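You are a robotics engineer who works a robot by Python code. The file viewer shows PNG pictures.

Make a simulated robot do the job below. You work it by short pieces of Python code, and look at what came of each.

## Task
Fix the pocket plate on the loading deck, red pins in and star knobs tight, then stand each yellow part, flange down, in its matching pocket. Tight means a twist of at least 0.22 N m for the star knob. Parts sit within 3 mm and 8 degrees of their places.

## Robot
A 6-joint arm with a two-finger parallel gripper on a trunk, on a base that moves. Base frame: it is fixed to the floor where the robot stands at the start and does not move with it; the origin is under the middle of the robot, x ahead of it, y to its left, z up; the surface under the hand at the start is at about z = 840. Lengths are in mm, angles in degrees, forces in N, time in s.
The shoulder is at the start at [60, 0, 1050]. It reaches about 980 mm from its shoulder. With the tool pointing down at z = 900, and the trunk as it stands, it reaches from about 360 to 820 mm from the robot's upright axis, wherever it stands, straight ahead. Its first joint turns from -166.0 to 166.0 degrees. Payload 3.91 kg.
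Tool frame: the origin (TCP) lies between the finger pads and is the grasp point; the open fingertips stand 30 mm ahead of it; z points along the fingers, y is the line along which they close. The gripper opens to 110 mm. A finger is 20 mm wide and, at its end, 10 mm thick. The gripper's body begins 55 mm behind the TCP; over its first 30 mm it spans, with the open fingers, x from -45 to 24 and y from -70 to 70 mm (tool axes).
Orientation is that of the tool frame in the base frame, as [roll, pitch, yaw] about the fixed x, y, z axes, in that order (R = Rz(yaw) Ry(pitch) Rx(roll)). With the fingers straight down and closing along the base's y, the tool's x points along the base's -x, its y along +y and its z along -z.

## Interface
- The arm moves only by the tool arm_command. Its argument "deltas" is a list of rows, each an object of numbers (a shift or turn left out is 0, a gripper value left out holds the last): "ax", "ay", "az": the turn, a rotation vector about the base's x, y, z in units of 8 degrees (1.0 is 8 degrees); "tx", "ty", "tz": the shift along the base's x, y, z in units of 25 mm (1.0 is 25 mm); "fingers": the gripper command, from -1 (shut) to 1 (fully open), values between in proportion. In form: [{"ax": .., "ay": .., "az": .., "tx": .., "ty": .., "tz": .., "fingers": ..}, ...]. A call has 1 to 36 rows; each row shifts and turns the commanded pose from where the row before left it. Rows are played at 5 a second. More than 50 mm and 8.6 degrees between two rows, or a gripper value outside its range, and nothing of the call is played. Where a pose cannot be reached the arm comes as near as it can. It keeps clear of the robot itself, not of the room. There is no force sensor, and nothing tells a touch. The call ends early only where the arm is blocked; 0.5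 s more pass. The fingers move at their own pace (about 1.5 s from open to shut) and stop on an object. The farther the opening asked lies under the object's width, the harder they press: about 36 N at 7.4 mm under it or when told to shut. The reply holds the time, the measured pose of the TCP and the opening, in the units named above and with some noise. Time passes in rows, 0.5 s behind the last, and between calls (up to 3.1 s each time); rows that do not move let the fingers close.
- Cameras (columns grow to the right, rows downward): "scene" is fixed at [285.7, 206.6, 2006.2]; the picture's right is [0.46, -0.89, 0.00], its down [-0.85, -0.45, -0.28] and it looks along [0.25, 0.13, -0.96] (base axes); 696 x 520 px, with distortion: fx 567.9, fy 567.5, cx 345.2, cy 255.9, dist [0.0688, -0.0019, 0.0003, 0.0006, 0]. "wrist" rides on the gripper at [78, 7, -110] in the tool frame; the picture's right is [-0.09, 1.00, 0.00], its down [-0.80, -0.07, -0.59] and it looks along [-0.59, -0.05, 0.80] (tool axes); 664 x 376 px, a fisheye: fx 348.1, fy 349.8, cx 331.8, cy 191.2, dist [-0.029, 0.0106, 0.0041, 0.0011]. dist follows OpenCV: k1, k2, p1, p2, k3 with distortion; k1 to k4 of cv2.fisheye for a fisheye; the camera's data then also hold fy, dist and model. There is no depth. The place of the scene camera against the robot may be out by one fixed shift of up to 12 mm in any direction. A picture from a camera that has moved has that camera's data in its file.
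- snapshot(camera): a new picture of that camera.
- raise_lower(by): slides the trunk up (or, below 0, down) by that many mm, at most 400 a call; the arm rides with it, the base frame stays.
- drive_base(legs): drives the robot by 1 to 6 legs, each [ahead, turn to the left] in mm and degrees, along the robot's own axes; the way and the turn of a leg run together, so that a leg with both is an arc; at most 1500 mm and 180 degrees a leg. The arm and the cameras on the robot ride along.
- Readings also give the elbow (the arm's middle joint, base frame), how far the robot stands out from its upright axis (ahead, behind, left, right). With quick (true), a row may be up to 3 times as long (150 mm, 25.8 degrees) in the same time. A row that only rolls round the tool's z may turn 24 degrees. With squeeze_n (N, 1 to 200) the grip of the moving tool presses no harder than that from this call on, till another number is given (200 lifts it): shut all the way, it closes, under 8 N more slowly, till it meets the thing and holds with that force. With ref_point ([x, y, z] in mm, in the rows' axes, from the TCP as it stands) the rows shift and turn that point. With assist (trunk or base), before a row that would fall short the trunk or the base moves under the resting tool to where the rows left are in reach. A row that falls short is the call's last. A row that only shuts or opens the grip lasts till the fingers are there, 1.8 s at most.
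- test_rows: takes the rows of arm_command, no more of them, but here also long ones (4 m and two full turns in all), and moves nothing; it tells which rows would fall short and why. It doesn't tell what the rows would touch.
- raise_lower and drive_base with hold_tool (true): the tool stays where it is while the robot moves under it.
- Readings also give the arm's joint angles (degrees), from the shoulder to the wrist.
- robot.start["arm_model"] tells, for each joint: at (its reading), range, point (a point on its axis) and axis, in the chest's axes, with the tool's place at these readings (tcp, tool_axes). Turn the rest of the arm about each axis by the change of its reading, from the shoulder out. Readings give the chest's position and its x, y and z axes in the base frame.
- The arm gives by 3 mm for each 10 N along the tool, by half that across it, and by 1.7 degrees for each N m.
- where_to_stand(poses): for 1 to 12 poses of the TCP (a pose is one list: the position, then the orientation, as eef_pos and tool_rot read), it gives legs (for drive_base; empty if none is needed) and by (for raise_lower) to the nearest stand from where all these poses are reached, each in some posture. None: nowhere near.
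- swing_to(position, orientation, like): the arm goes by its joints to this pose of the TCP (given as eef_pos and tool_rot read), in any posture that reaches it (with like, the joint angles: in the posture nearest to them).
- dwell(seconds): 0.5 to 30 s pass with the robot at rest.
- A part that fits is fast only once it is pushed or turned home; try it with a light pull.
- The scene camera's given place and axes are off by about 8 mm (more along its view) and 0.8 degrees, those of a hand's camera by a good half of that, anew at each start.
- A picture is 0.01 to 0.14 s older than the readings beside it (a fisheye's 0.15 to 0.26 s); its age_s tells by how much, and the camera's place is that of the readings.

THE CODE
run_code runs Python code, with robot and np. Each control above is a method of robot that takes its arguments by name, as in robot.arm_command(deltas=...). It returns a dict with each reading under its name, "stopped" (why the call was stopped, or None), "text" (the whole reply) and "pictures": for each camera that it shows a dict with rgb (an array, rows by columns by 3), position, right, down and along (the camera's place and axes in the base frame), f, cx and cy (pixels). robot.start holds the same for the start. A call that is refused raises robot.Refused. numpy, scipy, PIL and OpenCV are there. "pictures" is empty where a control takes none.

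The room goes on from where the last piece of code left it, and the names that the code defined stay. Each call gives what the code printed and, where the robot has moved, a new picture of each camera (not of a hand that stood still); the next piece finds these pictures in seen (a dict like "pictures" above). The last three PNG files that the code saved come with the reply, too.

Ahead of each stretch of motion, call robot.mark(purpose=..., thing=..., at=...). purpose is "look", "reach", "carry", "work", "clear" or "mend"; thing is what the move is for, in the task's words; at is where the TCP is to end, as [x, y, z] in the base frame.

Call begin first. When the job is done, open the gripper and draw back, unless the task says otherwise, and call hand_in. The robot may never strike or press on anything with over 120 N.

Request:
begin()

```text
The code runs in /workdir/runs/start0.
clock: 0.0
eef_pos: [479.3, -68.0, 1164.8]
tool_rot: [180.0, 0.0, -180.0]
grip_width: 110.1
joint angles: [9.3, 3.5, 0.0, 104.2, 0.0, 72.4, -9.3]
elbow: [120.0, -10.8, 1444.7]
trunk travel left (down, up): [-475.0, 135.0]
robot x, y, heading: [-1.2, 2.3, -0.1]
stands out: [525.0, 260.0, 263.0, 263.0]
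chest position: [-0.5, -0.4, 1049.1]
chest axes: [[1.0, 0.0, -0.0001], [0.0, 1.0, 0.0], [0.0001, 0.0, 1.0]]
at 0 s; pictures: scene, wrist
```

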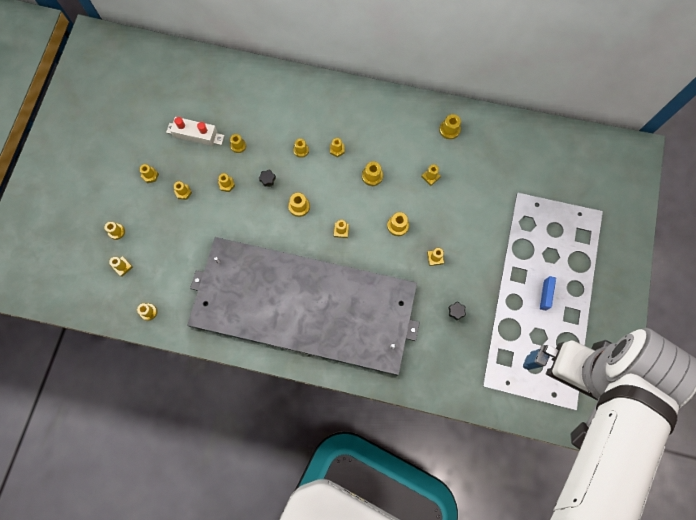

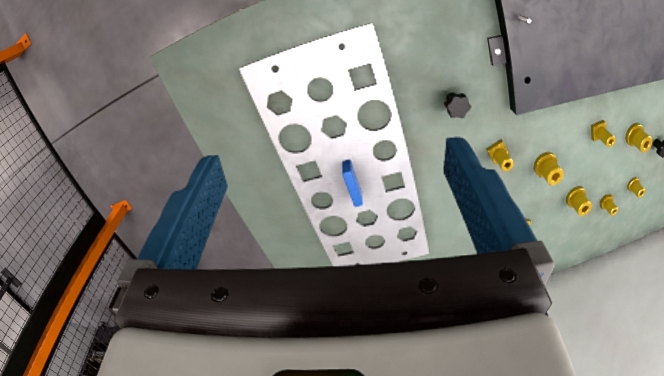

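```python
import numpy as np, cv2, json
from PIL import Image
s=robot.start
for k,v in s.items():
    if k=='pictures':
        for c,p in v.items():
            print(c,{a:(b if a!='rgb' else b.shape) for a,b in p.items()})
    else: print(k,v)
print([m for m in dir(robot) if not m.startswith('_')])
sc=s['pictures']['scene']['rgb']
Image.fromarray(sc).resize((696*2,520*2),Image.LANCZOS).save('sc0.png')
Image.fromarray(s['pictures']['wrist']['rgb']).resize((664*2,376*2),Image.LANCZOS).save('wr0.png')
```

```text
stopped None
text clock: 0.0
eef_pos: [479.3, -68.0, 1164.8]
tool_rot: [180.0, 0.0, -180.0]
grip_width: 110.1
joint angles: [9.3, 3.5, 0.0, 104.2, 0.0, 72.4, -9.3]
elbow: [120.0, -10.8, 1444.7]
trunk travel left (down, up): [-475.0, 135.0]
robot x, y, heading: [-1.2, 2.3, -0.1]
stands out: [525.0, 260.0, 263.0, 263.0]
chest position: [-0.5, -0.4, 1049.1]
chest axes: [[1.0, 0.0, -0.0001], [0.0, 1.0, 0.0], [0.0001, 0.0, 1.0]]
clock 0.0
eef_pos [479.3, -68.0, 1164.8]
tool_rot [180.0, 0.0, -180.0]
grip_width 110.1
joint angles [9.3, 3.5, 0.0, 104.2, 0.0, 72.4, -9.3]
elbow [120.0, -10.8, 1444.7]
trunk travel left (down, up) [-475.0, 135.0]
robot x, y, heading [-1.2, 2.3, -0.1]
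stands out [525.0, 260.0, 263.0, 263.0]
chest position [-0.5, -0.4, 1049.1]
chest axes [[1.0, 0.0, -0.0001], [0.0, 1.0, 0.0], [0.0001, 0.0, 1.0]]
scene {'position': array([ 285.7,  206.6, 2006.2]), 'right': array([ 0.4644, -0.8856,  0.    ]), 'down': array([-0.8498, -0.4456, -0.2815]), 'along': array([ 0.2493,  0.1307, -0.9596]), 'f': 567.9, 'cx': 345.2, 'cy': 255.9, 'fy': 567.5, 'dist': array([ 0.0688, -0.0019,  0.0003,  0.0006,  0.    ]), 'model': 'radial', 'age_s': 0.046, 'rgb': (520, 696, 3)}
wrist {'position': array([ 402. ,  -61.2, 1275.7]), 'right': array([ 0.0876,  0.9961, -0.0013]), 'down': array([ 0.8019, -0.0697,  0.5935]), 'along': array([ 0.591 , -0.053 , -0.8049]), 'f': 348.1, 'cx': 331.8, 'cy': 191.2, 'fy': 349.8, 'dist': array([-0.029 ,  0.0106,  0.0041,  0.0011]), 'model': 'fisheye', 'age_s': 0.166, 'rgb': (376, 664, 3)}
arm_model {'at': [9.35, 3.46, 0.0, 104.16, -0.01, 72.39, -9.35], 'range': [[-164.0, 164.0], [-84.0, 118.0], [0.0, 0.0], [2.0, 147.0], [-164.0, 164.0], [-115.0, 115.0], [-172.0, 172.0]], 'point': [[59.9, 0.0, -159.8], [59.9, 0.0, 0.2], [67.0, -1.2, 119.9], [120.9, -10.1, 397.2], [243.6, -30.3, 397.4], [480.2, -69.2, 321.2], [480.2, -69.2, 251.2]], 'axis': [[0.0001, 0.0, -1.0], [0.1624, 0.9867, 0.0], [0.0, 0.0, 0.0], [0.1624, 0.9867, 0.0], [0.9405, -0.1548, -0.3026], [0.1624, 0.9867, -0.0001], [0.0, -0.0001, -1.0]], 'slides': [False, False, False, False, False, False, False], 'tcp': [480.2, -69.2, 116.2], 'tool_axes': [[-1.0, -0.0001, 0.0], [-0.0001, 1.0, -0.0001], [0.0, -0.0001, -1.0]]}
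['Refused', 'start']
at 0 s; pictures: sc0.png, wr0.png
```

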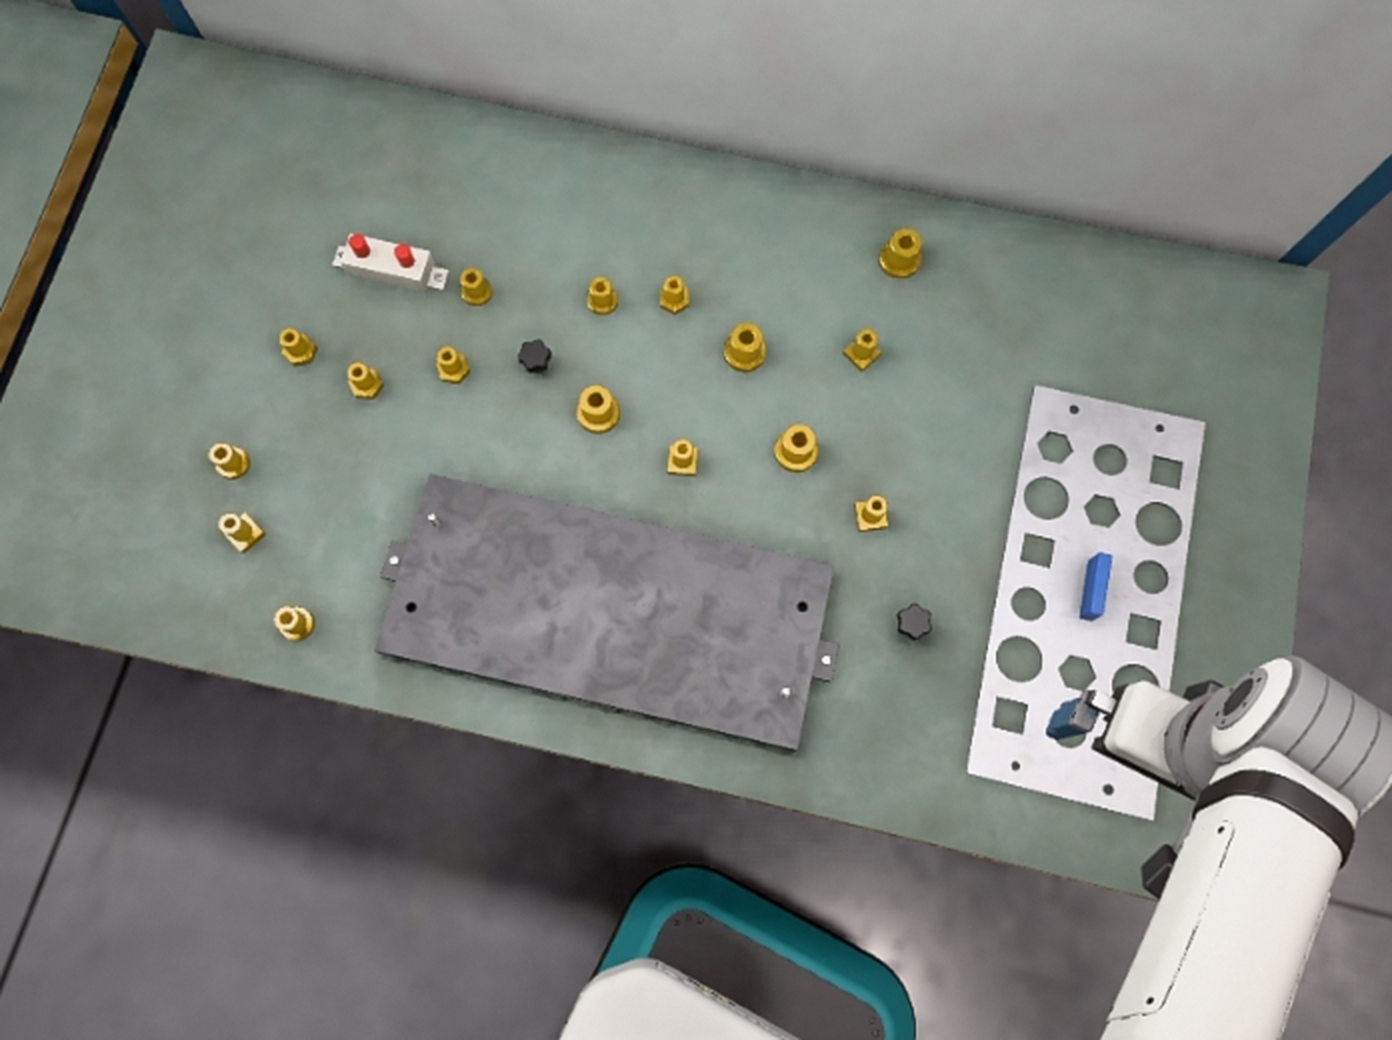

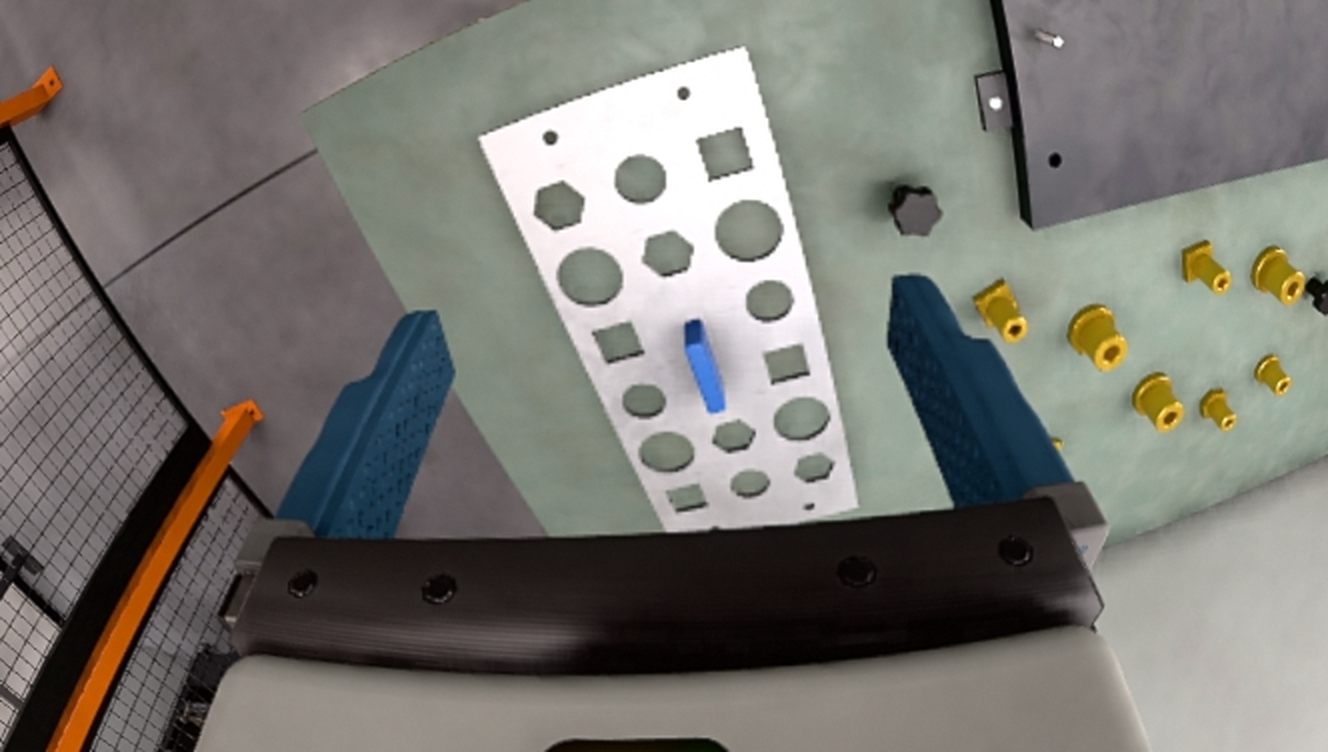

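```python
import numpy as np, cv2, pickle
from PIL import Image, ImageDraw
from scipy.spatial.transform import Rotation as Rot
from scipy.optimize import least_squares
np.set_printoptions(precision=2,suppress=True,linewidth=160)
def camR(p): return np.array([p['right'],p['down'],p['along']],float)
def proj(p,X):
    X=np.asarray(X,float); sh=X.shape[:-1]
    c=(X.reshape(-1,3)-np.asarray(p['position']))@camR(p).T
    d=p['dist']
    if p['model']=='fisheye':
        r=np.hypot(c[:,0],c[:,1]); th=np.arctan2(r,c[:,2])
        td=th*(1+d[0]*th**2+d[1]*th**4+d[2]*th**6+d[3]*th**8)
        k=td/np.maximum(r,1e-9); x=c[:,0]*k; y=c[:,1]*k
    else:
        a=c[:,0]/c[:,2]; b=c[:,1]/c[:,2]; r2=a*a+b*b
        k=1+d[0]*r2+d[1]*r2**2+d[4]*r2**3
        x=a*k+2*d[2]*a*b+d[3]*(r2+2*a*a); y=b*k+d[2]*(r2+2*b*b)+2*d[3]*a*b
    return np.stack([p['f']*x+p['cx'],p['fy']*y+p['cy']],-1).reshape(sh+(2,))
def ray(p,uv):
    uv=np.asarray(uv,float); sh=uv.shape[:-1]; uv=uv.reshape(-1,2)
    x=(uv[:,0]-p['cx'])/p['f']; y=(uv[:,1]-p['cy'])/p['fy']; d=p['dist']
    if p['model']=='fisheye':
        td=np.hypot(x,y); th=td.copy()
        for i in range(20): th=td/(1+d[0]*th**2+d[1]*th**4+d[2]*th**6+d[3]*th**8)
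        k=np.sin(th)/np.maximum(td,1e-9); c=np.stack([x*k,y*k,np.cos(th)],-1)
    else:
        a=x.copy();b=y.copy()
        for i in range(20):
            r2=a*a+b*b;k=1+d[0]*r2+d[1]*r2**2+d[4]*r2**3
            a=(x-2*d[2]*a*b-d[3]*(r2+2*a*a))/k; b=(y-d[2]*(r2+2*b*b)-2*d[3]*a*b)/k
        c=np.stack([a,b,np.ones_like(a)],-1); c/=np.linalg.norm(c,axis=1)[:,None]
    return (c@np.linalg.inv(camR(p)).T).reshape(sh+(3,))
def bp(p,uv,z):
    r=ray(p,uv); o=np.asarray(p['position'],float)
    t=(z-o[2])/r[...,2]
    return o+r*t[...,None]
def avgsnap(cam,n=6):
    ps=[]
    for i in range(n):
        r=robot.snapshot(camera=cam); ps.append(r)
    p=dict(ps[-1]['pictures'][cam])
    p['rgb']=np.mean([q['pictures'][cam]['rgb'].astype(np.float32) for q in ps],0)
    for k in ['position','right','down','along']:
        p[k]=np.mean([q['pictures'][cam][k] for q in ps],0)
    p['raw']=ps
    return p
r=robot.snapshot(camera='wrist'); print(r.keys()); print(r['text'])
r=robot.snapshot(camera='wrist'); print(r['text']); print({a:b for a,b in r['pictures']['wrist'].items() if a!='rgb'})
```

```text
dict_keys(['stopped', 'text', 'taken', 'pictures'])
taken
taken
{'position': array([ 402. ,  -61.2, 1275.7]), 'right': array([ 0.09,  1.  , -0.  ]), 'down': array([ 0.8 , -0.07,  0.59]), 'along': array([ 0.59, -0.05, -0.8 ]), 'f': 348.1, 'cx': 331.8, 'cy': 191.2, 'fy': 349.8, 'dist': array([-0.03,  0.01,  0.  ,  0.  ]), 'model': 'fisheye', 'age_s': 0.166}
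at 0 s; pictures: none, as the robot has not moved
```

```python
S0=avgsnap('scene',6); W0=avgsnap('wrist',6)
a=S0['raw'][0]['pictures']['scene']['rgb'].astype(float); b=S0['raw'][1]['pictures']['scene']['rgb'].astype(float)
print(np.abs(a-b).mean())
a=W0['raw'][0]['pictures']['wrist']['rgb'].astype(float); b=W0['raw'][1]['pictures']['wrist']['rgb'].astype(float)
print(np.abs(a-b).mean())
def topview(p,x0,x1,y0,y1,z,s=1.0,grid=50):
    # picture: up=+x, left=+y
    H=int((x1-x0)*s);Wd=int((y1-y0)*s)
    xs=x1-(np.arange(H)+.5)/s; ys=y1-(np.arange(Wd)+.5)/s
    X=np.stack([np.repeat(xs[:,None],Wd,1),np.repeat(ys[None,:],H,0),np.full((H,Wd),z)],-1)
    uv=proj(p,X).astype(np.float32)
    im=cv2.remap(np.asarray(p['rgb'],np.float32),uv[...,0],uv[...,1],cv2.INTER_CUBIC)
    im=np.clip(im,0,255).astype(np.uint8)
    if grid:
        for x in range(int(np.ceil(x0/grid)*grid),int(x1),grid):
            r_=int((x1-x)*s); cv2.line(im,(0,r_),(8,r_),(255,0,0),1); cv2.putText(im,str(x),(10,r_+4),0,0.4,(255,0,0),1)
        for y in range(int(np.ceil(y0/grid)*grid),int(y1),grid):
            c_=int((y1-y)*s); cv2.line(im,(c_,0),(c_,8),(255,0,0),1); cv2.putText(im,str(y),(c_-12,20),0,0.4,(255,0,0),1)
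    return im
def save(im,n): Image.fromarray(np.clip(im,0,255).astype(np.uint8)).save(n)
save(topview(S0,250,1250,-350,1050,840,1.0),'a.png')
save(topview(W0,250,1000,-350,500,840,1.4),'b.png')
```

```text
0.7978733790156204
7.995192204990174
at 0 s; pictures: a.png, b.png
```

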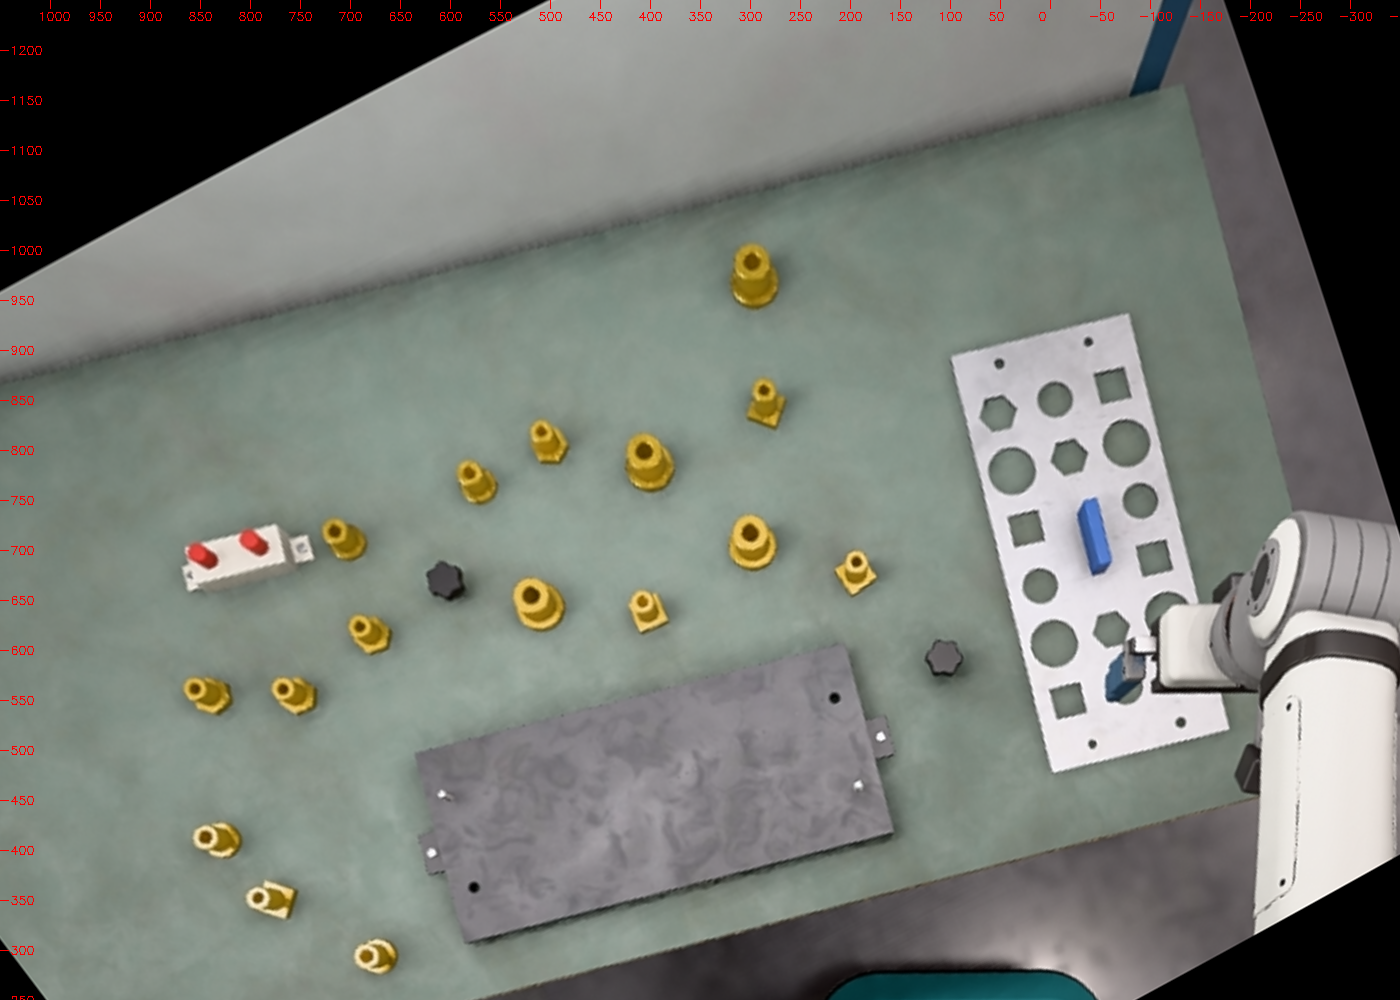

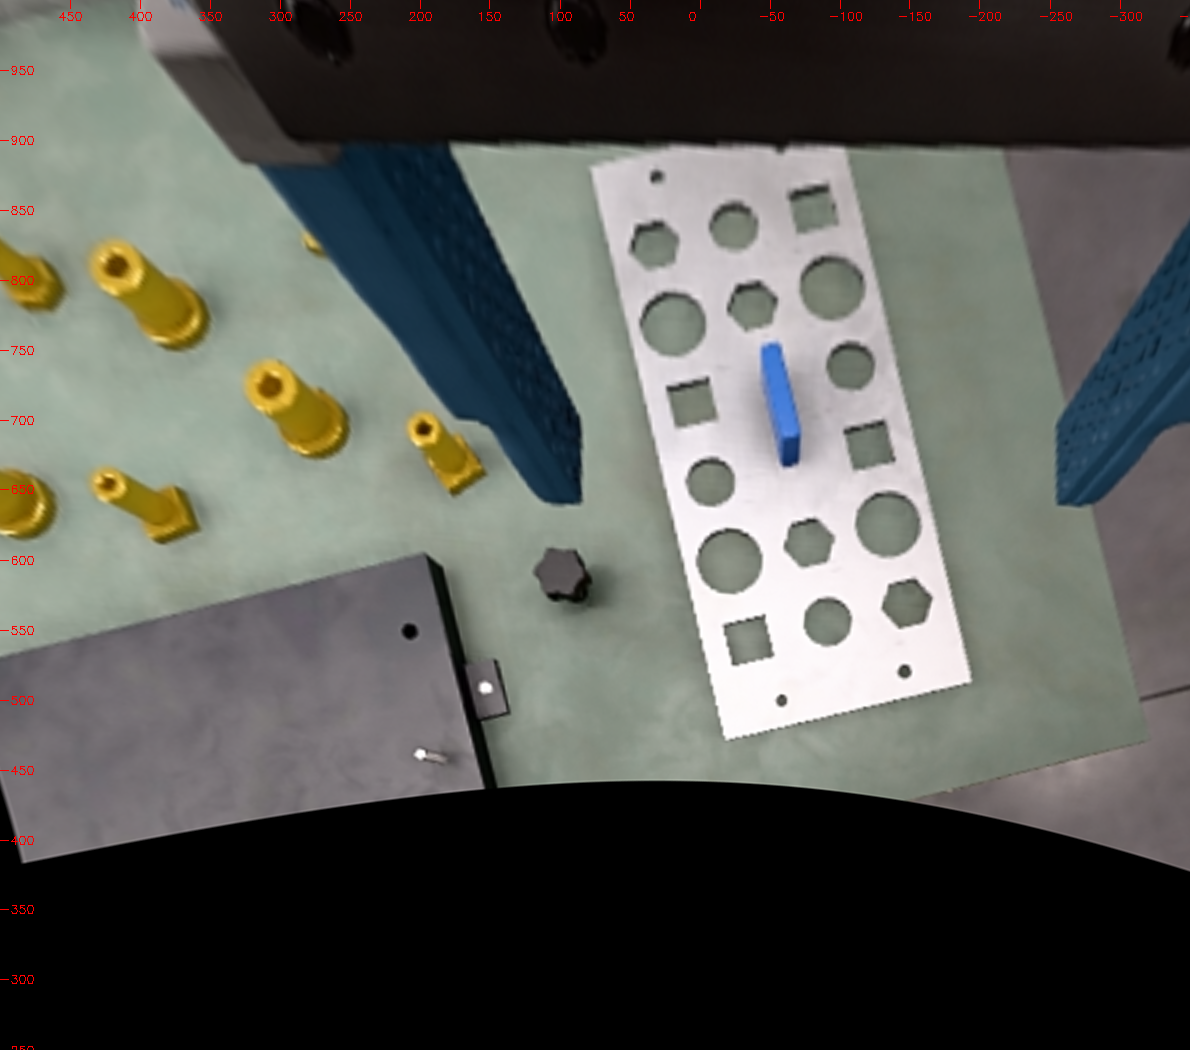

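```python
def crop(p,u0,v0,u1,v1,s=6,gain=1.0,gamma=1.0,ticks=10):
    im=np.asarray(p['rgb'],np.float32)
    Wd=int((u1-u0)*s);H=int((v1-v0)*s)
    uu,vv=np.meshgrid(u0+np.arange(Wd)/s,v0+np.arange(H)/s)
    o=cv2.remap(im,uu.astype(np.float32),vv.astype(np.float32),cv2.INTER_CUBIC)
    o=np.clip(255*(np.clip(o*gain,0,255)/255)**gamma,0,255).astype(np.uint8)
    if ticks:
        for u in range(int(np.ceil(u0/ticks)*ticks),int(u1),ticks):
            c=int((u-u0)*s); cv2.line(o,(c,0),(c,6),(255,0,0),1); cv2.putText(o,str(u),(c-10,17),0,0.35,(255,0,0),1)
        for v in range(int(np.ceil(v0/ticks)*ticks),int(v1),ticks):
            c=int((v-v0)*s); cv2.line(o,(0,c),(6,c),(255,0,0),1); cv2.putText(o,str(v),(8,c+3),0,0.35,(255,0,0),1)
    return o
S0=avgsnap('scene',16); W0=avgsnap('wrist',16)
save(crop(S0,90,100,360,340,5),'a.png')
save(crop(S0,340,100,620,420,4),'b.png')
save(crop(W0,430,0,664,230,5,gamma=0.7),'c.png')
```

```text
at 0 s; pictures: a.png, b.png, c.png
```

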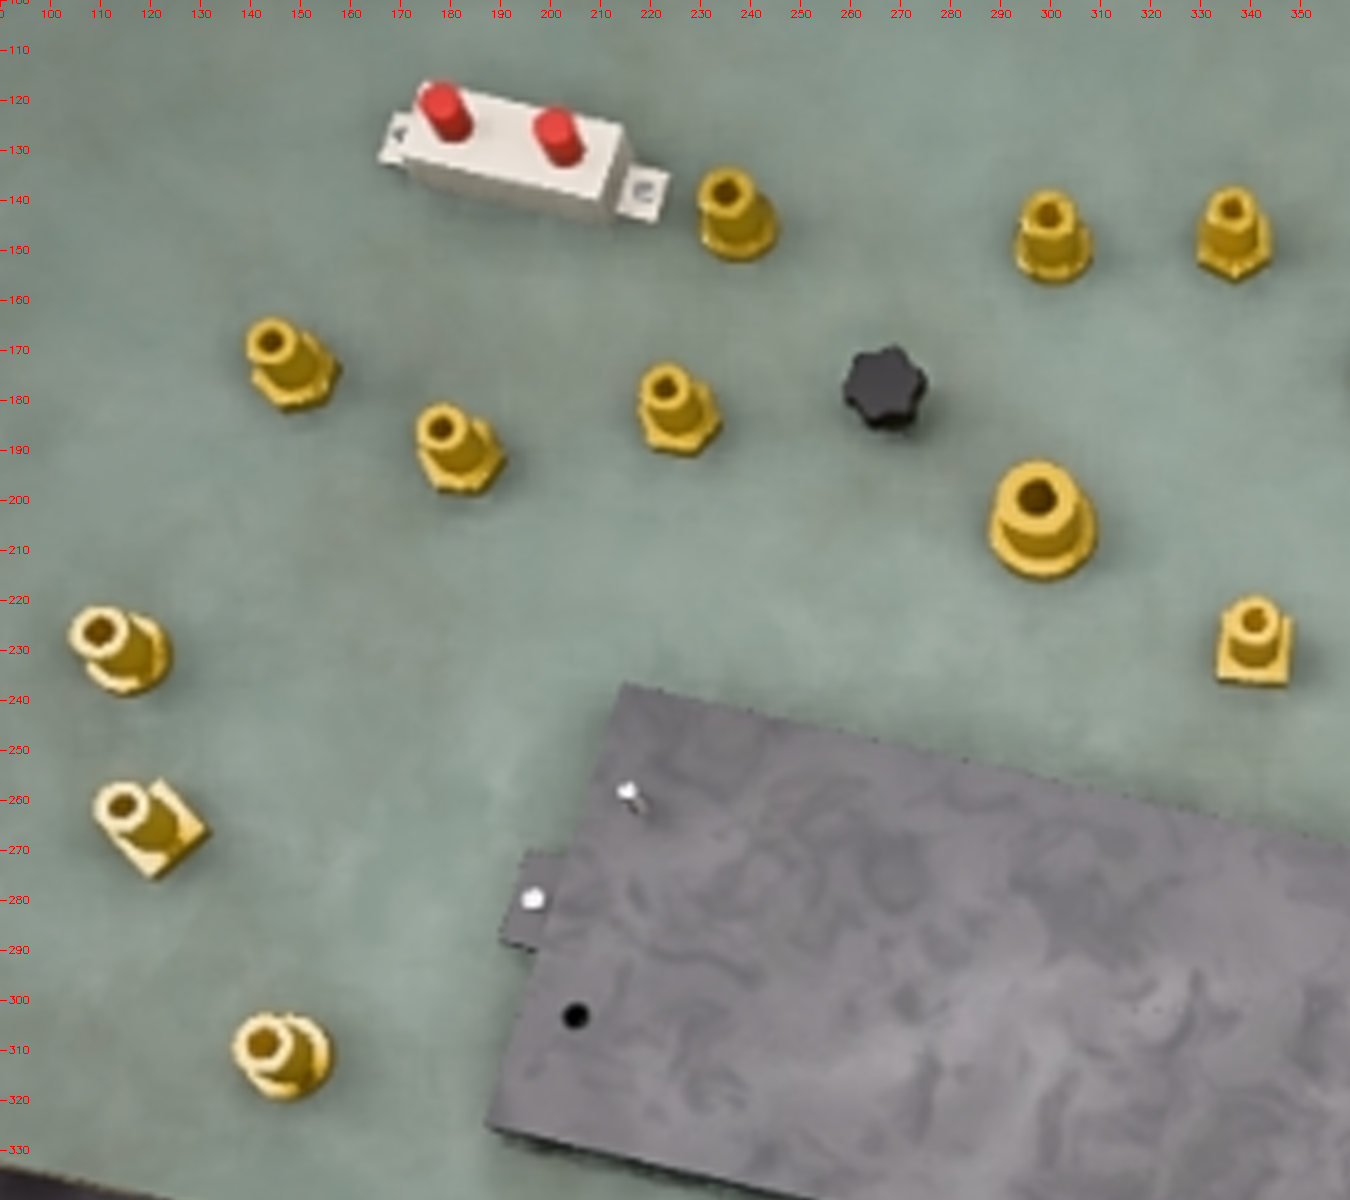

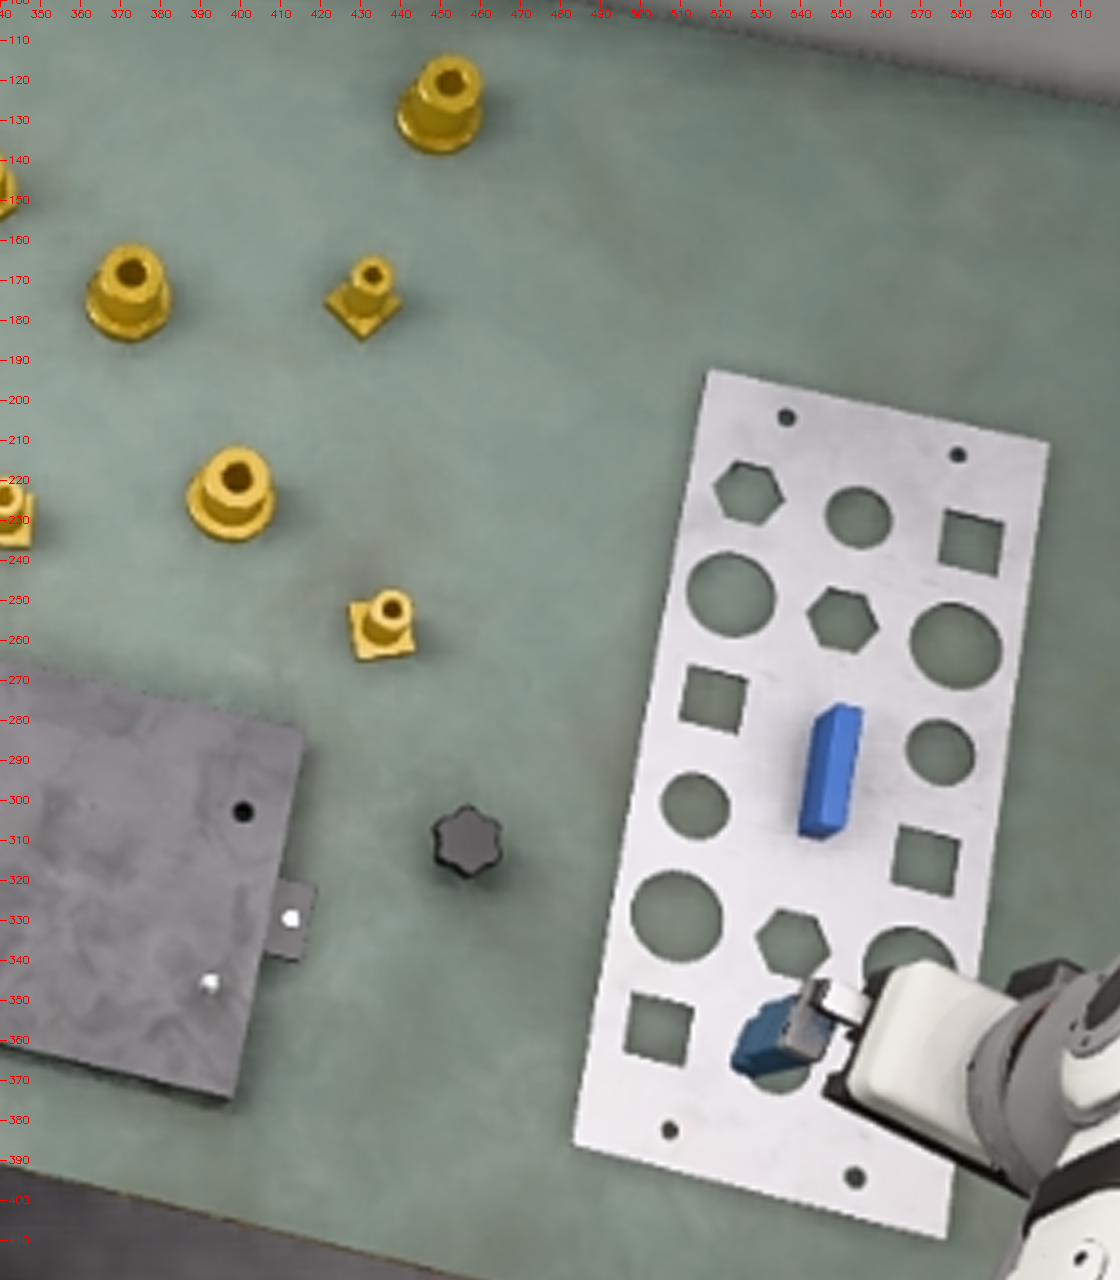

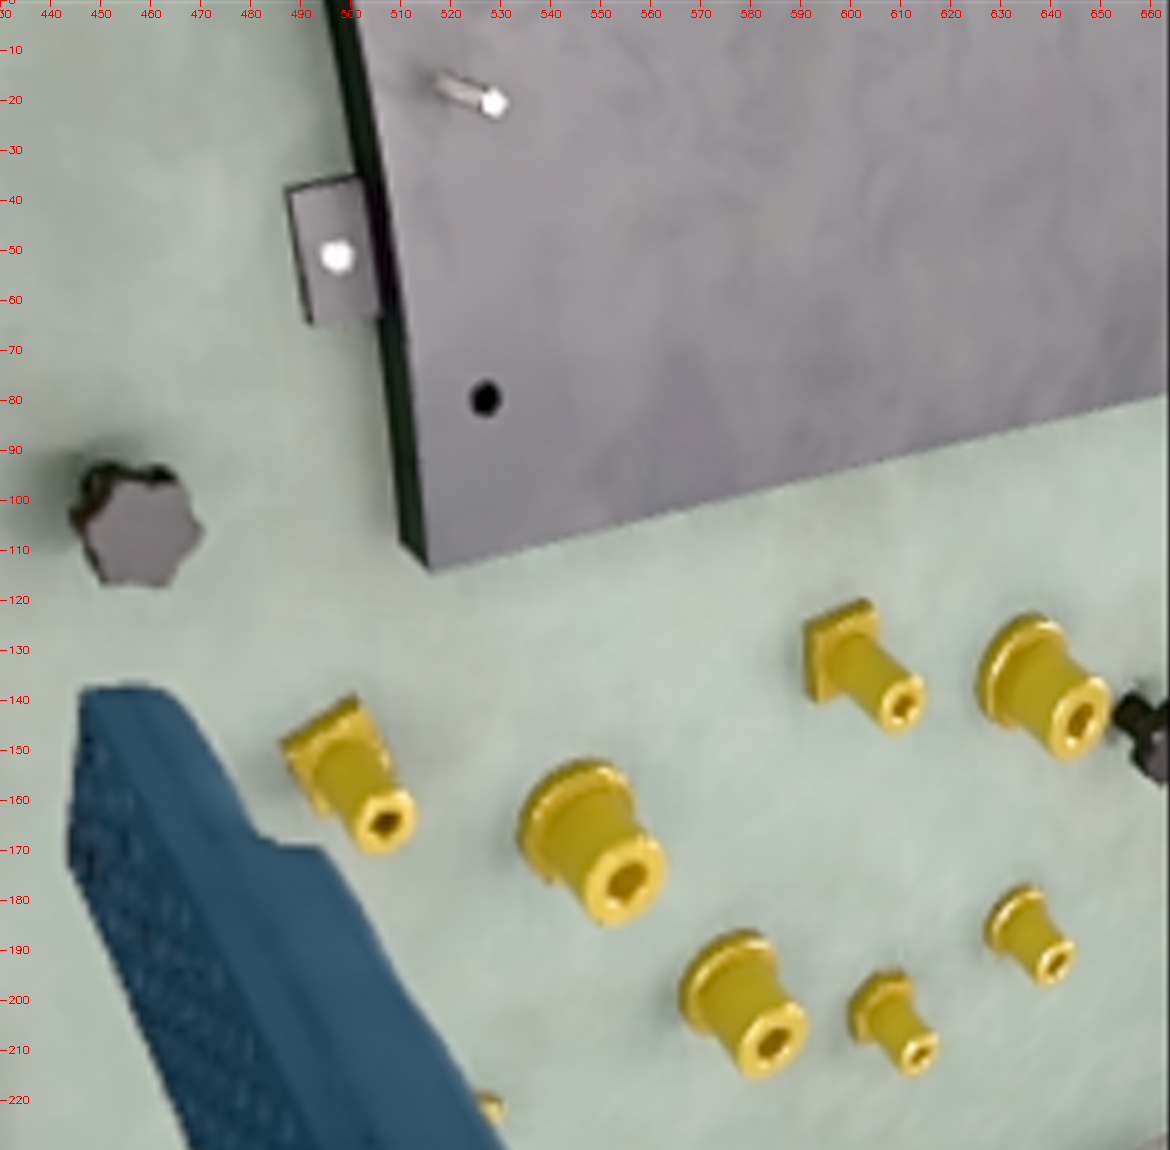

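```python
from scipy.ndimage import map_coordinates, gaussian_filter
def Rz(a): 
    a=np.radians(a); return np.array([[np.cos(a),-np.sin(a),0],[np.sin(a),np.cos(a),0],[0,0,1]])
def circ(cx,cy,r,n=24):
    t=np.arange(n)*2*np.pi/n
    N=np.stack([np.cos(t),np.sin(t),0*t],-1); return np.array([cx,cy,0])+r*N,N
def poly(cx,cy,af,k,a0,n=4,fr=0.7):
    P=[];N=[]
    side=af*np.tan(np.pi/k)
    for i in range(k):
        a=np.radians(a0)+2*np.pi*i/k; nn=np.array([np.cos(a),np.sin(a),0]); tt=np.array([-np.sin(a),np.cos(a),0])
        for s_ in np.linspace(-.5,.5,n)*fr:
            P.append(np.array([cx,cy,0])+nn*af/2+tt*s_*side);N.append(nn)
    return np.array(P),np.array(N)
def rect(L,W,nl=40,nw=18,m=0.96):
    P=[];N=[]
    for sg in(1,-1):
        for s_ in np.linspace(-.5,.5,nl)*m: P.append([s_*L,sg*W/2,0]);N.append([0,sg,0])
        for s_ in np.linspace(-.5,.5,nw)*m*.96: P.append([sg*L/2,s_*W,0]);N.append([sg,0,0])
    return np.array(P,float),np.array(N,float)
# pockets: (row index along +u from far end, col along +v)
POCK=[(2.5,1,'H'),(2.5,0,'r'),(2.5,-1,'S'),(1.5,1,'R'),(1.5,0,'H'),(1.5,-1,'R'),(.5,1,'S'),(.5,-1,'r'),
      (-.5,1,'r'),(-.5,-1,'S'),(-1.5,1,'R'),(-1.5,0,'H'),(-1.5,-1,'R'),(-2.5,1,'S'),(-2.5,0,'r'),(-2.5,-1,'H')]
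G=dict(L=428.,W=182.,pu=58.,pv=58.,dr=35.,dR=47.,aS=32.,aH=33.,hu=194.,hv=45.,dpin=10.,dstud=9.)
def plate_model(g):
    # N points from metal to non-metal
    P,N=rect(g['L'],g['W']); Ps=[P];Ns=[N];I=[np.full(len(P),-1)]
    for i,(a,b,k) in enumerate(POCK):
        x,y=a*g['pu'],b*g['pv']
        if k=='r':P,N=circ(x,y,g['dr']/2)
        if k=='R':P,N=circ(x,y,g['dR']/2)
        if k=='S':P,N=poly(x,y,g['aS'],4,0,6)
        if k=='H':P,N=poly(x,y,g['aH'],6,0,4,0.6)
        Ps.append(P);Ns.append(-N);I.append(np.full(len(P),i))
    for j,(a,b,d) in enumerate([(1,1,'dpin'),(-1,-1,'dpin'),(1,-1,'dstud'),(-1,1,'dstud')]):
        P,N=circ(a*g['hu'],b*g['hv'],g[d]/2,12);Ps.append(P);Ns.append(-N);I.append(np.full(len(P),16+j))
    return np.vstack(Ps),np.vstack(Ns),np.concatenate(I)
def overlay(p,pts,box,s=4,gamma=1.0,cols=None,gain=1.0):
    o=crop(p,*box,s=s,gamma=gamma,gain=gain,ticks=20)
    if not isinstance(pts,list): pts=[pts]
    cols=cols or [(255,0,0),(0,255,0),(0,0,255),(255,0,255),(0,255,255)]
    for k,uv in enumerate(pts):
        for u,v in np.asarray(uv).reshape(-1,2):
            if np.isfinite(u) and abs(u)<5000 and abs(v)<5000: cv2.circle(o,(int(round((u-box[0])*s)),int(round((v-box[1])*s))),1,cols[k%len(cols)],-1)
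    return o
def find_edges(ch,uv,nv,rng=3.0,minG=8,mask=None):
    # ch falls along nv. returns edge points & ok flags
    t=np.arange(-rng-1,rng+1.001,0.125)
    q=uv[:,None,:]+t[None,:,None]*nv[:,None,:]
    tv=np.stack([-nv[:,1],nv[:,0]],-1)
    val=sum(map_coordinates(ch,[q[...,1]+k*tv[:,1:2],q[...,0]+k*tv[:,0:1]],order=1,mode='nearest') for k in(-.7,0,.7))/3
    from scipy.ndimage import gaussian_filter1d
    g=-gaussian_filter1d(val,4,axis=1,order=1,mode='nearest')*8
    gg=g[:,8:-8]; i=gg.argmax(1); m=gg.max(1)
    ok=(m>minG)&(i>0)&(i<gg.shape[1]-1)
    i=i+8; ar=np.arange(len(i))
    a,b,c=g[ar,i-1],g[ar,i],g[ar,i+1]; den=a-2*b+c; dd=np.where(np.abs(den)>1e-9,0.5*(a-c)/np.where(np.abs(den)>1e-9,den,1),0)
    tt=t[i]+np.clip(dd,-1,1)*0.125
    e=uv+tt[:,None]*nv
    H,Wd=ch.shape
    ok&=(uv[:,0]>3)&(uv[:,0]<Wd-4)&(uv[:,1]>3)&(uv[:,1]<H-4)
    if mask is not None:
        ok&=~mask[np.clip(np.round(uv[:,1]).astype(int),0,H-1),np.clip(np.round(uv[:,0]).astype(int),0,Wd-1)]
    return e,ok,m
def img_normals(p,P,N,up=None):
    up=np.array([0,0,1.]) if up is None else up
    T=np.cross(up,N); uv=proj(p,P); t=proj(p,P+0.1*T)-uv; t/=np.linalg.norm(t,axis=1)[:,None]+1e-12
    n=np.stack([-t[:,1],t[:,0]],-1); d=proj(p,P+0.1*N)-uv; n*=np.sign((n*d).sum(1))[:,None]
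    return uv,n
def place(P,N,pose):
    R=Rz(pose[3]); return P@R.T+np.array(pose[:3]),N@R.T
P,N,I=plate_model(G)
Pw,Nw=place(P,N,[697,-58,843,13.3]); save(overlay(W0,proj(W0,Pw),(220,10,450,280),4),'a.png')
Pw,Nw=place(P,N,[707,-40.5,843,13.3]); save(overlay(S0,proj(S0,Pw),(470,180,620,420),4),'b.png')
```

```text
at 0 s; pictures: a.png, b.png
```

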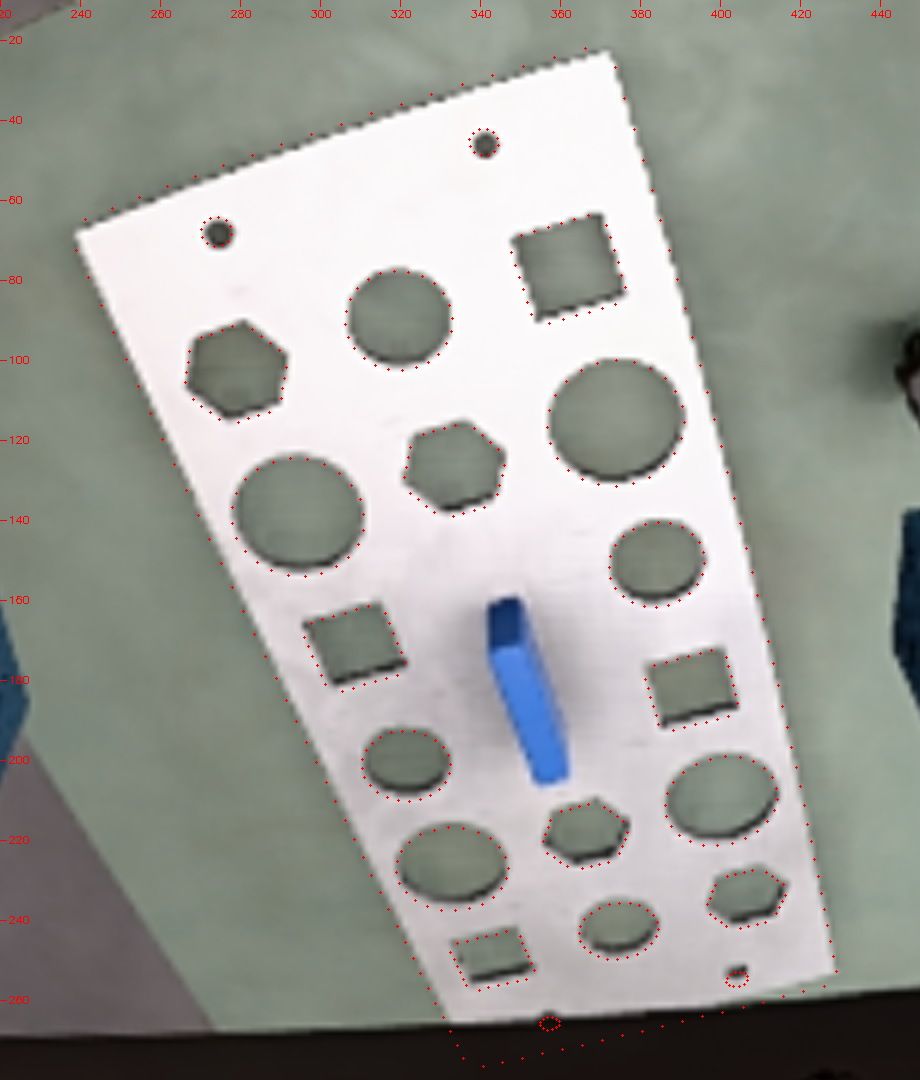

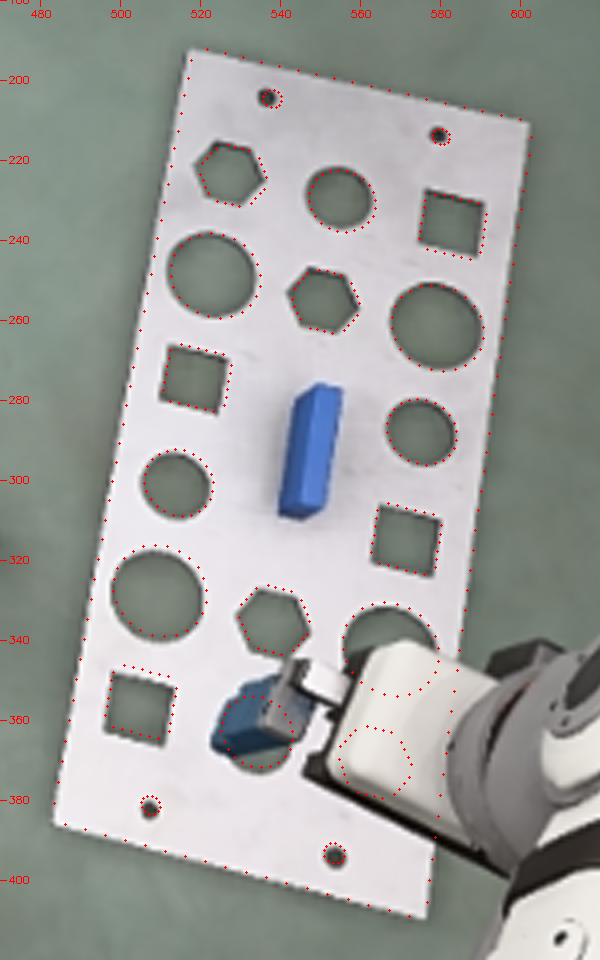

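```python
PR={}  # name -> value ; PS name -> (prior mean, sigma)
PS={}
def addp(n,v,s,m=None): PR[n]=float(v); PS[n]=(float(v if m is None else m),float(s))
for k,v in G.items(): addp(k,v,10)
for a in 'xyz':
    addp('s_t'+a,0,9); addp('s_r'+a,0,0.6); addp('w_t'+a,0,3); addp('w_r'+a,0,0.35)
addp('s_b',0,0.4); addp('w_b',0,0.4); addp('s_bd',0,0.3); addp('w_bd',0,0.3)
addp('zt',840,3); addp('th',3,1.0)
addp('p0x',697,50);addp('p0y',-58,50);addp('p0a',13.3,5)
addp('dx',447,50);addp('dy',375,50);addp('da',103.3,5);addp('dh',20,10);addp('dL',435,20);addp('dW',190,20);addp('ddia',9,3);addp('sh',22,10)
def corr(p,q=None,vid=None):
    q=q or PR
    pre='w_' if p['model']=='fisheye' else 's_'
    R=camR(p); U,_,Vt=np.linalg.svd(R); R=U@Vt
    t=np.array([q[pre+'t'+a] for a in 'xyz']); r=np.array([q[pre+'r'+a] for a in 'xyz'])
    pos=np.asarray(p['position'],float)+R.T@t
    R2=Rot.from_rotvec(np.radians(r)).as_matrix()@R
    vid=vid or p.get('vid')
    if vid is not None and vid+'_tx' in q:
        pos=pos+np.array([q[vid+'_t'+a] for a in 'xyz'])
        R2=R2@Rot.from_rotvec(np.radians([q[vid+'_r'+a] for a in 'xyz'])).as_matrix().T
    o={k:p[k] for k in('f','fy','cx','cy','dist','model','rgb')}
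    o.update(position=pos,right=R2[0],down=R2[1],along=R2[2]); return o
def m_plate0(q):
    P,N,I=plate_model(q); return place(P,N,[q['p0x'],q['p0y'],q['zt']+q['th'],q['p0a']])
def deckpose(q): return [q['dx'],q['dy'],q['zt']+q['dh'],q['da']]
def m_deckholes(q):
    Ps=[];Ns=[]
    for sg in(1,-1):
        P,N=circ(sg*q['hu'],sg*q['hv'],q['ddia']/2,16);Ps.append(P);Ns.append(-N)
    return place(np.vstack(Ps),np.vstack(Ns),deckpose(q))
def m_deckedge(q):
    P,N=rect(q['dL'],q['dW']); return place(P,N,deckpose(q))
def m_studs(q):
    return place(np.array([[q['hu'],-q['hv'],q['sh']],[-q['hu'],q['hv'],q['sh']]]),np.zeros((2,3)),deckpose(q))[0]
OBS={}  # key -> dict(view, model, idx, e, n, sig, bias) or point obs
def residuals(q,keys=None,split=False):
    out={};cache={};cc={}
    for k,o in OBS.items():
        if keys is not None and k not in keys: continue
        f=o['model']
        if f not in cache: cache[f]=f(q)
        v=o['view']
        if id(v) not in cc: cc[id(v)]=corr(v,q)
        c=cc[id(v)]
        if o['type']=='edge':
            uv=proj(c,cache[f][0][o['idx']]); r=((o['e']-uv)*o['n']).sum(1)-(q[o['bias']] if o['bias'] else 0)
        else:
            r=(o['e']-proj(c,cache[f][o['idx']])).ravel()
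        out[k]=r if split else r/o['sig']
    return out if split else np.concatenate(list(out.values()))
def solve(names=None,keys=None,verbose=True):
    names=list(names or PR.keys())
    m=np.array([PS[n][0] for n in names]); sg=np.array([PS[n][1] for n in names])
    def fun(x):
        q=dict(PR); q.update(zip(names,x)); r=residuals(q,keys)
        r=r/np.sqrt(np.sqrt(1+(r/1.0)**2))
        return np.concatenate([r,(x-m)/sg])
    x=np.array([PR[n] for n in names])
    for it in range(8):
        r0=fun(x); J=np.stack([(fun(x+1e-3*np.eye(len(x))[i])-r0)/1e-3 for i in range(len(x))],1)
        dx=np.linalg.lstsq(J,-r0,rcond=None)[0]; x=x+dx
        if np.abs(dx).max()<0.01: break
    PR.update(zip(names,x)); sd=np.sqrt(np.diag(np.linalg.inv(J.T@J)))
    if verbose:
        print('  '.join(f'{n}={a:.2f}({b:.2f})' for n,a,b in zip(names,x,sd)))
        print({k:(len(r),round(float(np.sqrt(np.mean(r**2))),2)) for k,r in residuals(PR,keys,True).items()})
def polymask(shape,polys):
    m=np.zeros(shape[:2],np.uint8)
    for pl in polys: cv2.fillPoly(m,[np.array(pl,np.int32)],1)
    return m>0
def chan(p,kind):
    im=np.asarray(p['rgb'],np.float32)
    if kind=='lum': return im@np.array([.3,.59,.11],np.float32)
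    if kind=='dark': return -(im@np.array([.3,.59,.11],np.float32))
    if kind=='mag': return ((im[...,0]+im[...,2])/2-im[...,1])/(im.mean(-1)+20)*600
    if kind=='yel': return (im[...,0]+im[...,1])/2-im[...,2]
    if kind=='red': return im[...,0]-(im[...,1]+im[...,2])/2
    if kind=='blue': return im[...,2]-im[...,0]
def add_edges(key,view,model,kind='lum',rng=3,mask=None,sig=0.5,bias=None,minG=8,sel=None,q=None):
    q=q or PR; c=corr(view,q); P,N=model(q)[:2]
    uv,n=img_normals(c,P,N); e,ok,m=find_edges(chan(view,kind),uv,n,rng,minG,mask)
    ok&=((P-c['position'])@c['along'])>0
    if sel is not None: ok&=sel(P,N,c)
    OBS[key]=dict(type='edge',view=view,model=model,idx=np.where(ok)[0],e=e[ok],n=n[ok],sig=sig,bias=bias)
def add_pts(key,view,model,idx,e,sig=0.3):
    OBS[key]=dict(type='pt',view=view,model=model,idx=np.array(idx),e=np.array(e,float).reshape(-1,2),sig=sig)
def blob(p,uv,r=4,kind='lum',fr=0.5):
    ch=chan(p,kind); u,v=uv
    for it in range(3):
        uu,vv=np.meshgrid(np.arange(-r,r+.01,.25)+u,np.arange(-r,r+.01,.25)+v)
        a=map_coordinates(ch,[vv,uu],order=1); mk=(uu-u)**2+(vv-v)**2<=r*r
        ring=mk&((uu-u)**2+(vv-v)**2>(r-1)**2)
        lo=np.median(a[ring]); hi=a[mk].max(); w=np.clip((a-lo)/(hi-lo)-fr+.15,0,.3)*mk
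        u,v=(w*uu).sum()/w.sum(),(w*vv).sum()/w.sum()
    return np.array([u,v])
# rough start by points
def m_ph0(q):
    return place(np.array([[a*q['hu'],b*q['hv'],0] for a,b in[(1,1),(-1,-1),(1,-1),(-1,1)]]),np.zeros((4,3)),[q['p0x'],q['p0y'],q['zt']+q['th'],q['p0a']])[0]
def m_dh(q):
    return place(np.array([[q['hu'],q['hv'],0],[-q['hu'],-q['hv'],0]]),np.zeros((2,3)),deckpose(q))[0]
add_pts('s0ph',S0,m_ph0,[0,1,2,3],[blob(S0,x,4,'dark') for x in[(536.5,204),(553.5,394),(579,213.5),(507,382.5)]])
add_pts('w0ph',W0,m_ph0,[0,1,3],[blob(W0,x,5,'dark') for x in[(404,253),(274.5,68.5),(341,46)]])
add_pts('s0dh',S0,m_dh,[0,1],[blob(S0,x,5,'dark') for x in[(205,303),(400.5,303)]],0.2)
add_pts('w0dh',W0,m_dh,[1],[blob(W0,(527,79.5),6,'dark')],0.2)
add_pts('s0st',S0,m_studs,[0,1],[blob(S0,x,4,'lum',.7) for x in[(215.3,258.3),(392.3,345.3)]],0.3)
add_pts('w0st',W0,m_studs,[1],[blob(W0,(528.5,20.3),5,'lum',.7)],0.3)
solve()
del OBS['s0ph'],OBS['w0ph']
GM=polymask(W0['rgb'].shape,[[(0,376),(0,300),(128,262),(200,150),(225,150),(232,190),(200,265),(330,260),(470,250),(438,170),(440,132),(468,132),(500,165),(545,238),(560,260),(580,376)]])
SM0=polymask(S0['rgb'].shape,[[(520,368),(526,350),(542,341),(556,340),(568,337),(696,320),(696,520),(585,420),(570,390),(544,377),(522,372)]])
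for it in range(2):
    add_edges('s0p',S0,m_plate0,mask=SM0,bias='s_b'); add_edges('w0p',W0,m_plate0,mask=GM,bias='w_b')
    solve(verbose=it==1)
save(overlay(corr(S0),[proj(corr(S0),m_deckedge(PR)[0]),proj(corr(S0),m_deckholes(PR)[0])],(180,225,430,385),5),'a.png')
save(overlay(W0,[proj(corr(W0),m_plate0(PR)[0]),proj(corr(W0),m_deckedge(PR)[0])],(220,0,664,280),3),'b.png')
```

```text
L=428.00(10.00)  W=182.00(10.00)  pu=58.00(10.00)  pv=58.00(10.00)  dr=35.00(10.00)  dR=47.00(10.00)  aS=32.00(10.00)  aH=33.00(10.00)  hu=193.44(1.72)  hv=45.17(0.45)  dpin=10.00(10.00)  dstud=9.00(10.00)  s_tx=2.50(7.45)  s_rx=0.04(0.38)  w_tx=0.11(2.94)  w_rx=0.19(0.31)  s_ty=-0.26(7.48)  s_ry=-0.04(0.36)  w_ty=0.83(2.85)  w_ry=-0.07(0.33)  s_tz=5.96(7.33)  s_rz=-0.16(0.44)  w_tz=-1.69(2.70)  w_rz=0.03(0.33)  s_b=-0.00(0.40)  w_b=0.00(0.40)  s_bd=0.00(0.30)  w_bd=-0.00(0.30)  zt=838.78(2.83)  th=2.86(0.99)  p0x=699.39(4.80)  p0y=-56.81(4.21)  p0a=13.48(0.33)  dx=449.09(5.04)  dy=374.56(6.04)  da=103.45(0.80)  dh=19.95(5.74)  dL=435.00(20.00)  dW=190.00(20.00)  ddia=9.00(3.00)  sh=23.64(3.05)
{'s0ph': (8, 5.97), 'w0ph': (6, 0.05), 's0dh': (4, 5.81), 'w0dh': (2, 2.94), 's0st': (4, 6.0), 'w0st': (2, 3.48)}
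L=424.10(2.83)  W=182.38(1.27)  pu=58.47(0.39)  pv=58.62(0.39)  dr=34.43(0.51)  dR=46.70(0.55)  aS=31.13(0.50)  aH=33.03(0.51)  hu=193.72(1.29)  hv=45.50(0.35)  dpin=8.75(0.55)  dstud=7.43(0.52)  s_tx=9.83(4.61)  s_rx=0.76(0.21)  w_tx=1.07(2.88)  w_rx=0.25(0.10)  s_ty=-3.56(5.05)  s_ry=-0.24(0.19)  w_ty=0.96(2.71)  w_ry=0.11(0.20)  s_tz=5.44(6.05)  s_rz=-0.19(0.29)  w_tz=-2.46(2.53)  w_rz=0.36(0.25)  s_b=0.14(0.11)  w_b=-0.10(0.13)  s_bd=-0.00(0.30)  w_bd=-0.00(0.30)  zt=838.08(2.70)  th=2.79(0.98)  p0x=699.91(3.63)  p0y=-57.94(3.39)  p0a=13.55(0.30)  dx=448.40(3.80)  dy=372.37(4.12)  da=104.29(0.37)  dh=20.08(1.99)  dL=435.00(20.00)  dW=190.00(20.00)  ddia=9.00(3.00)  sh=24.90(1.10)
{'s0dh': (4, 1.2), 'w0dh': (2, 1.45), 's0st': (4, 1.2), 'w0st': (2, 1.95), 's0p': (252, 0.57), 'w0p': (514, 0.19)}
at 0 s; pictures: a.png, b.png
```

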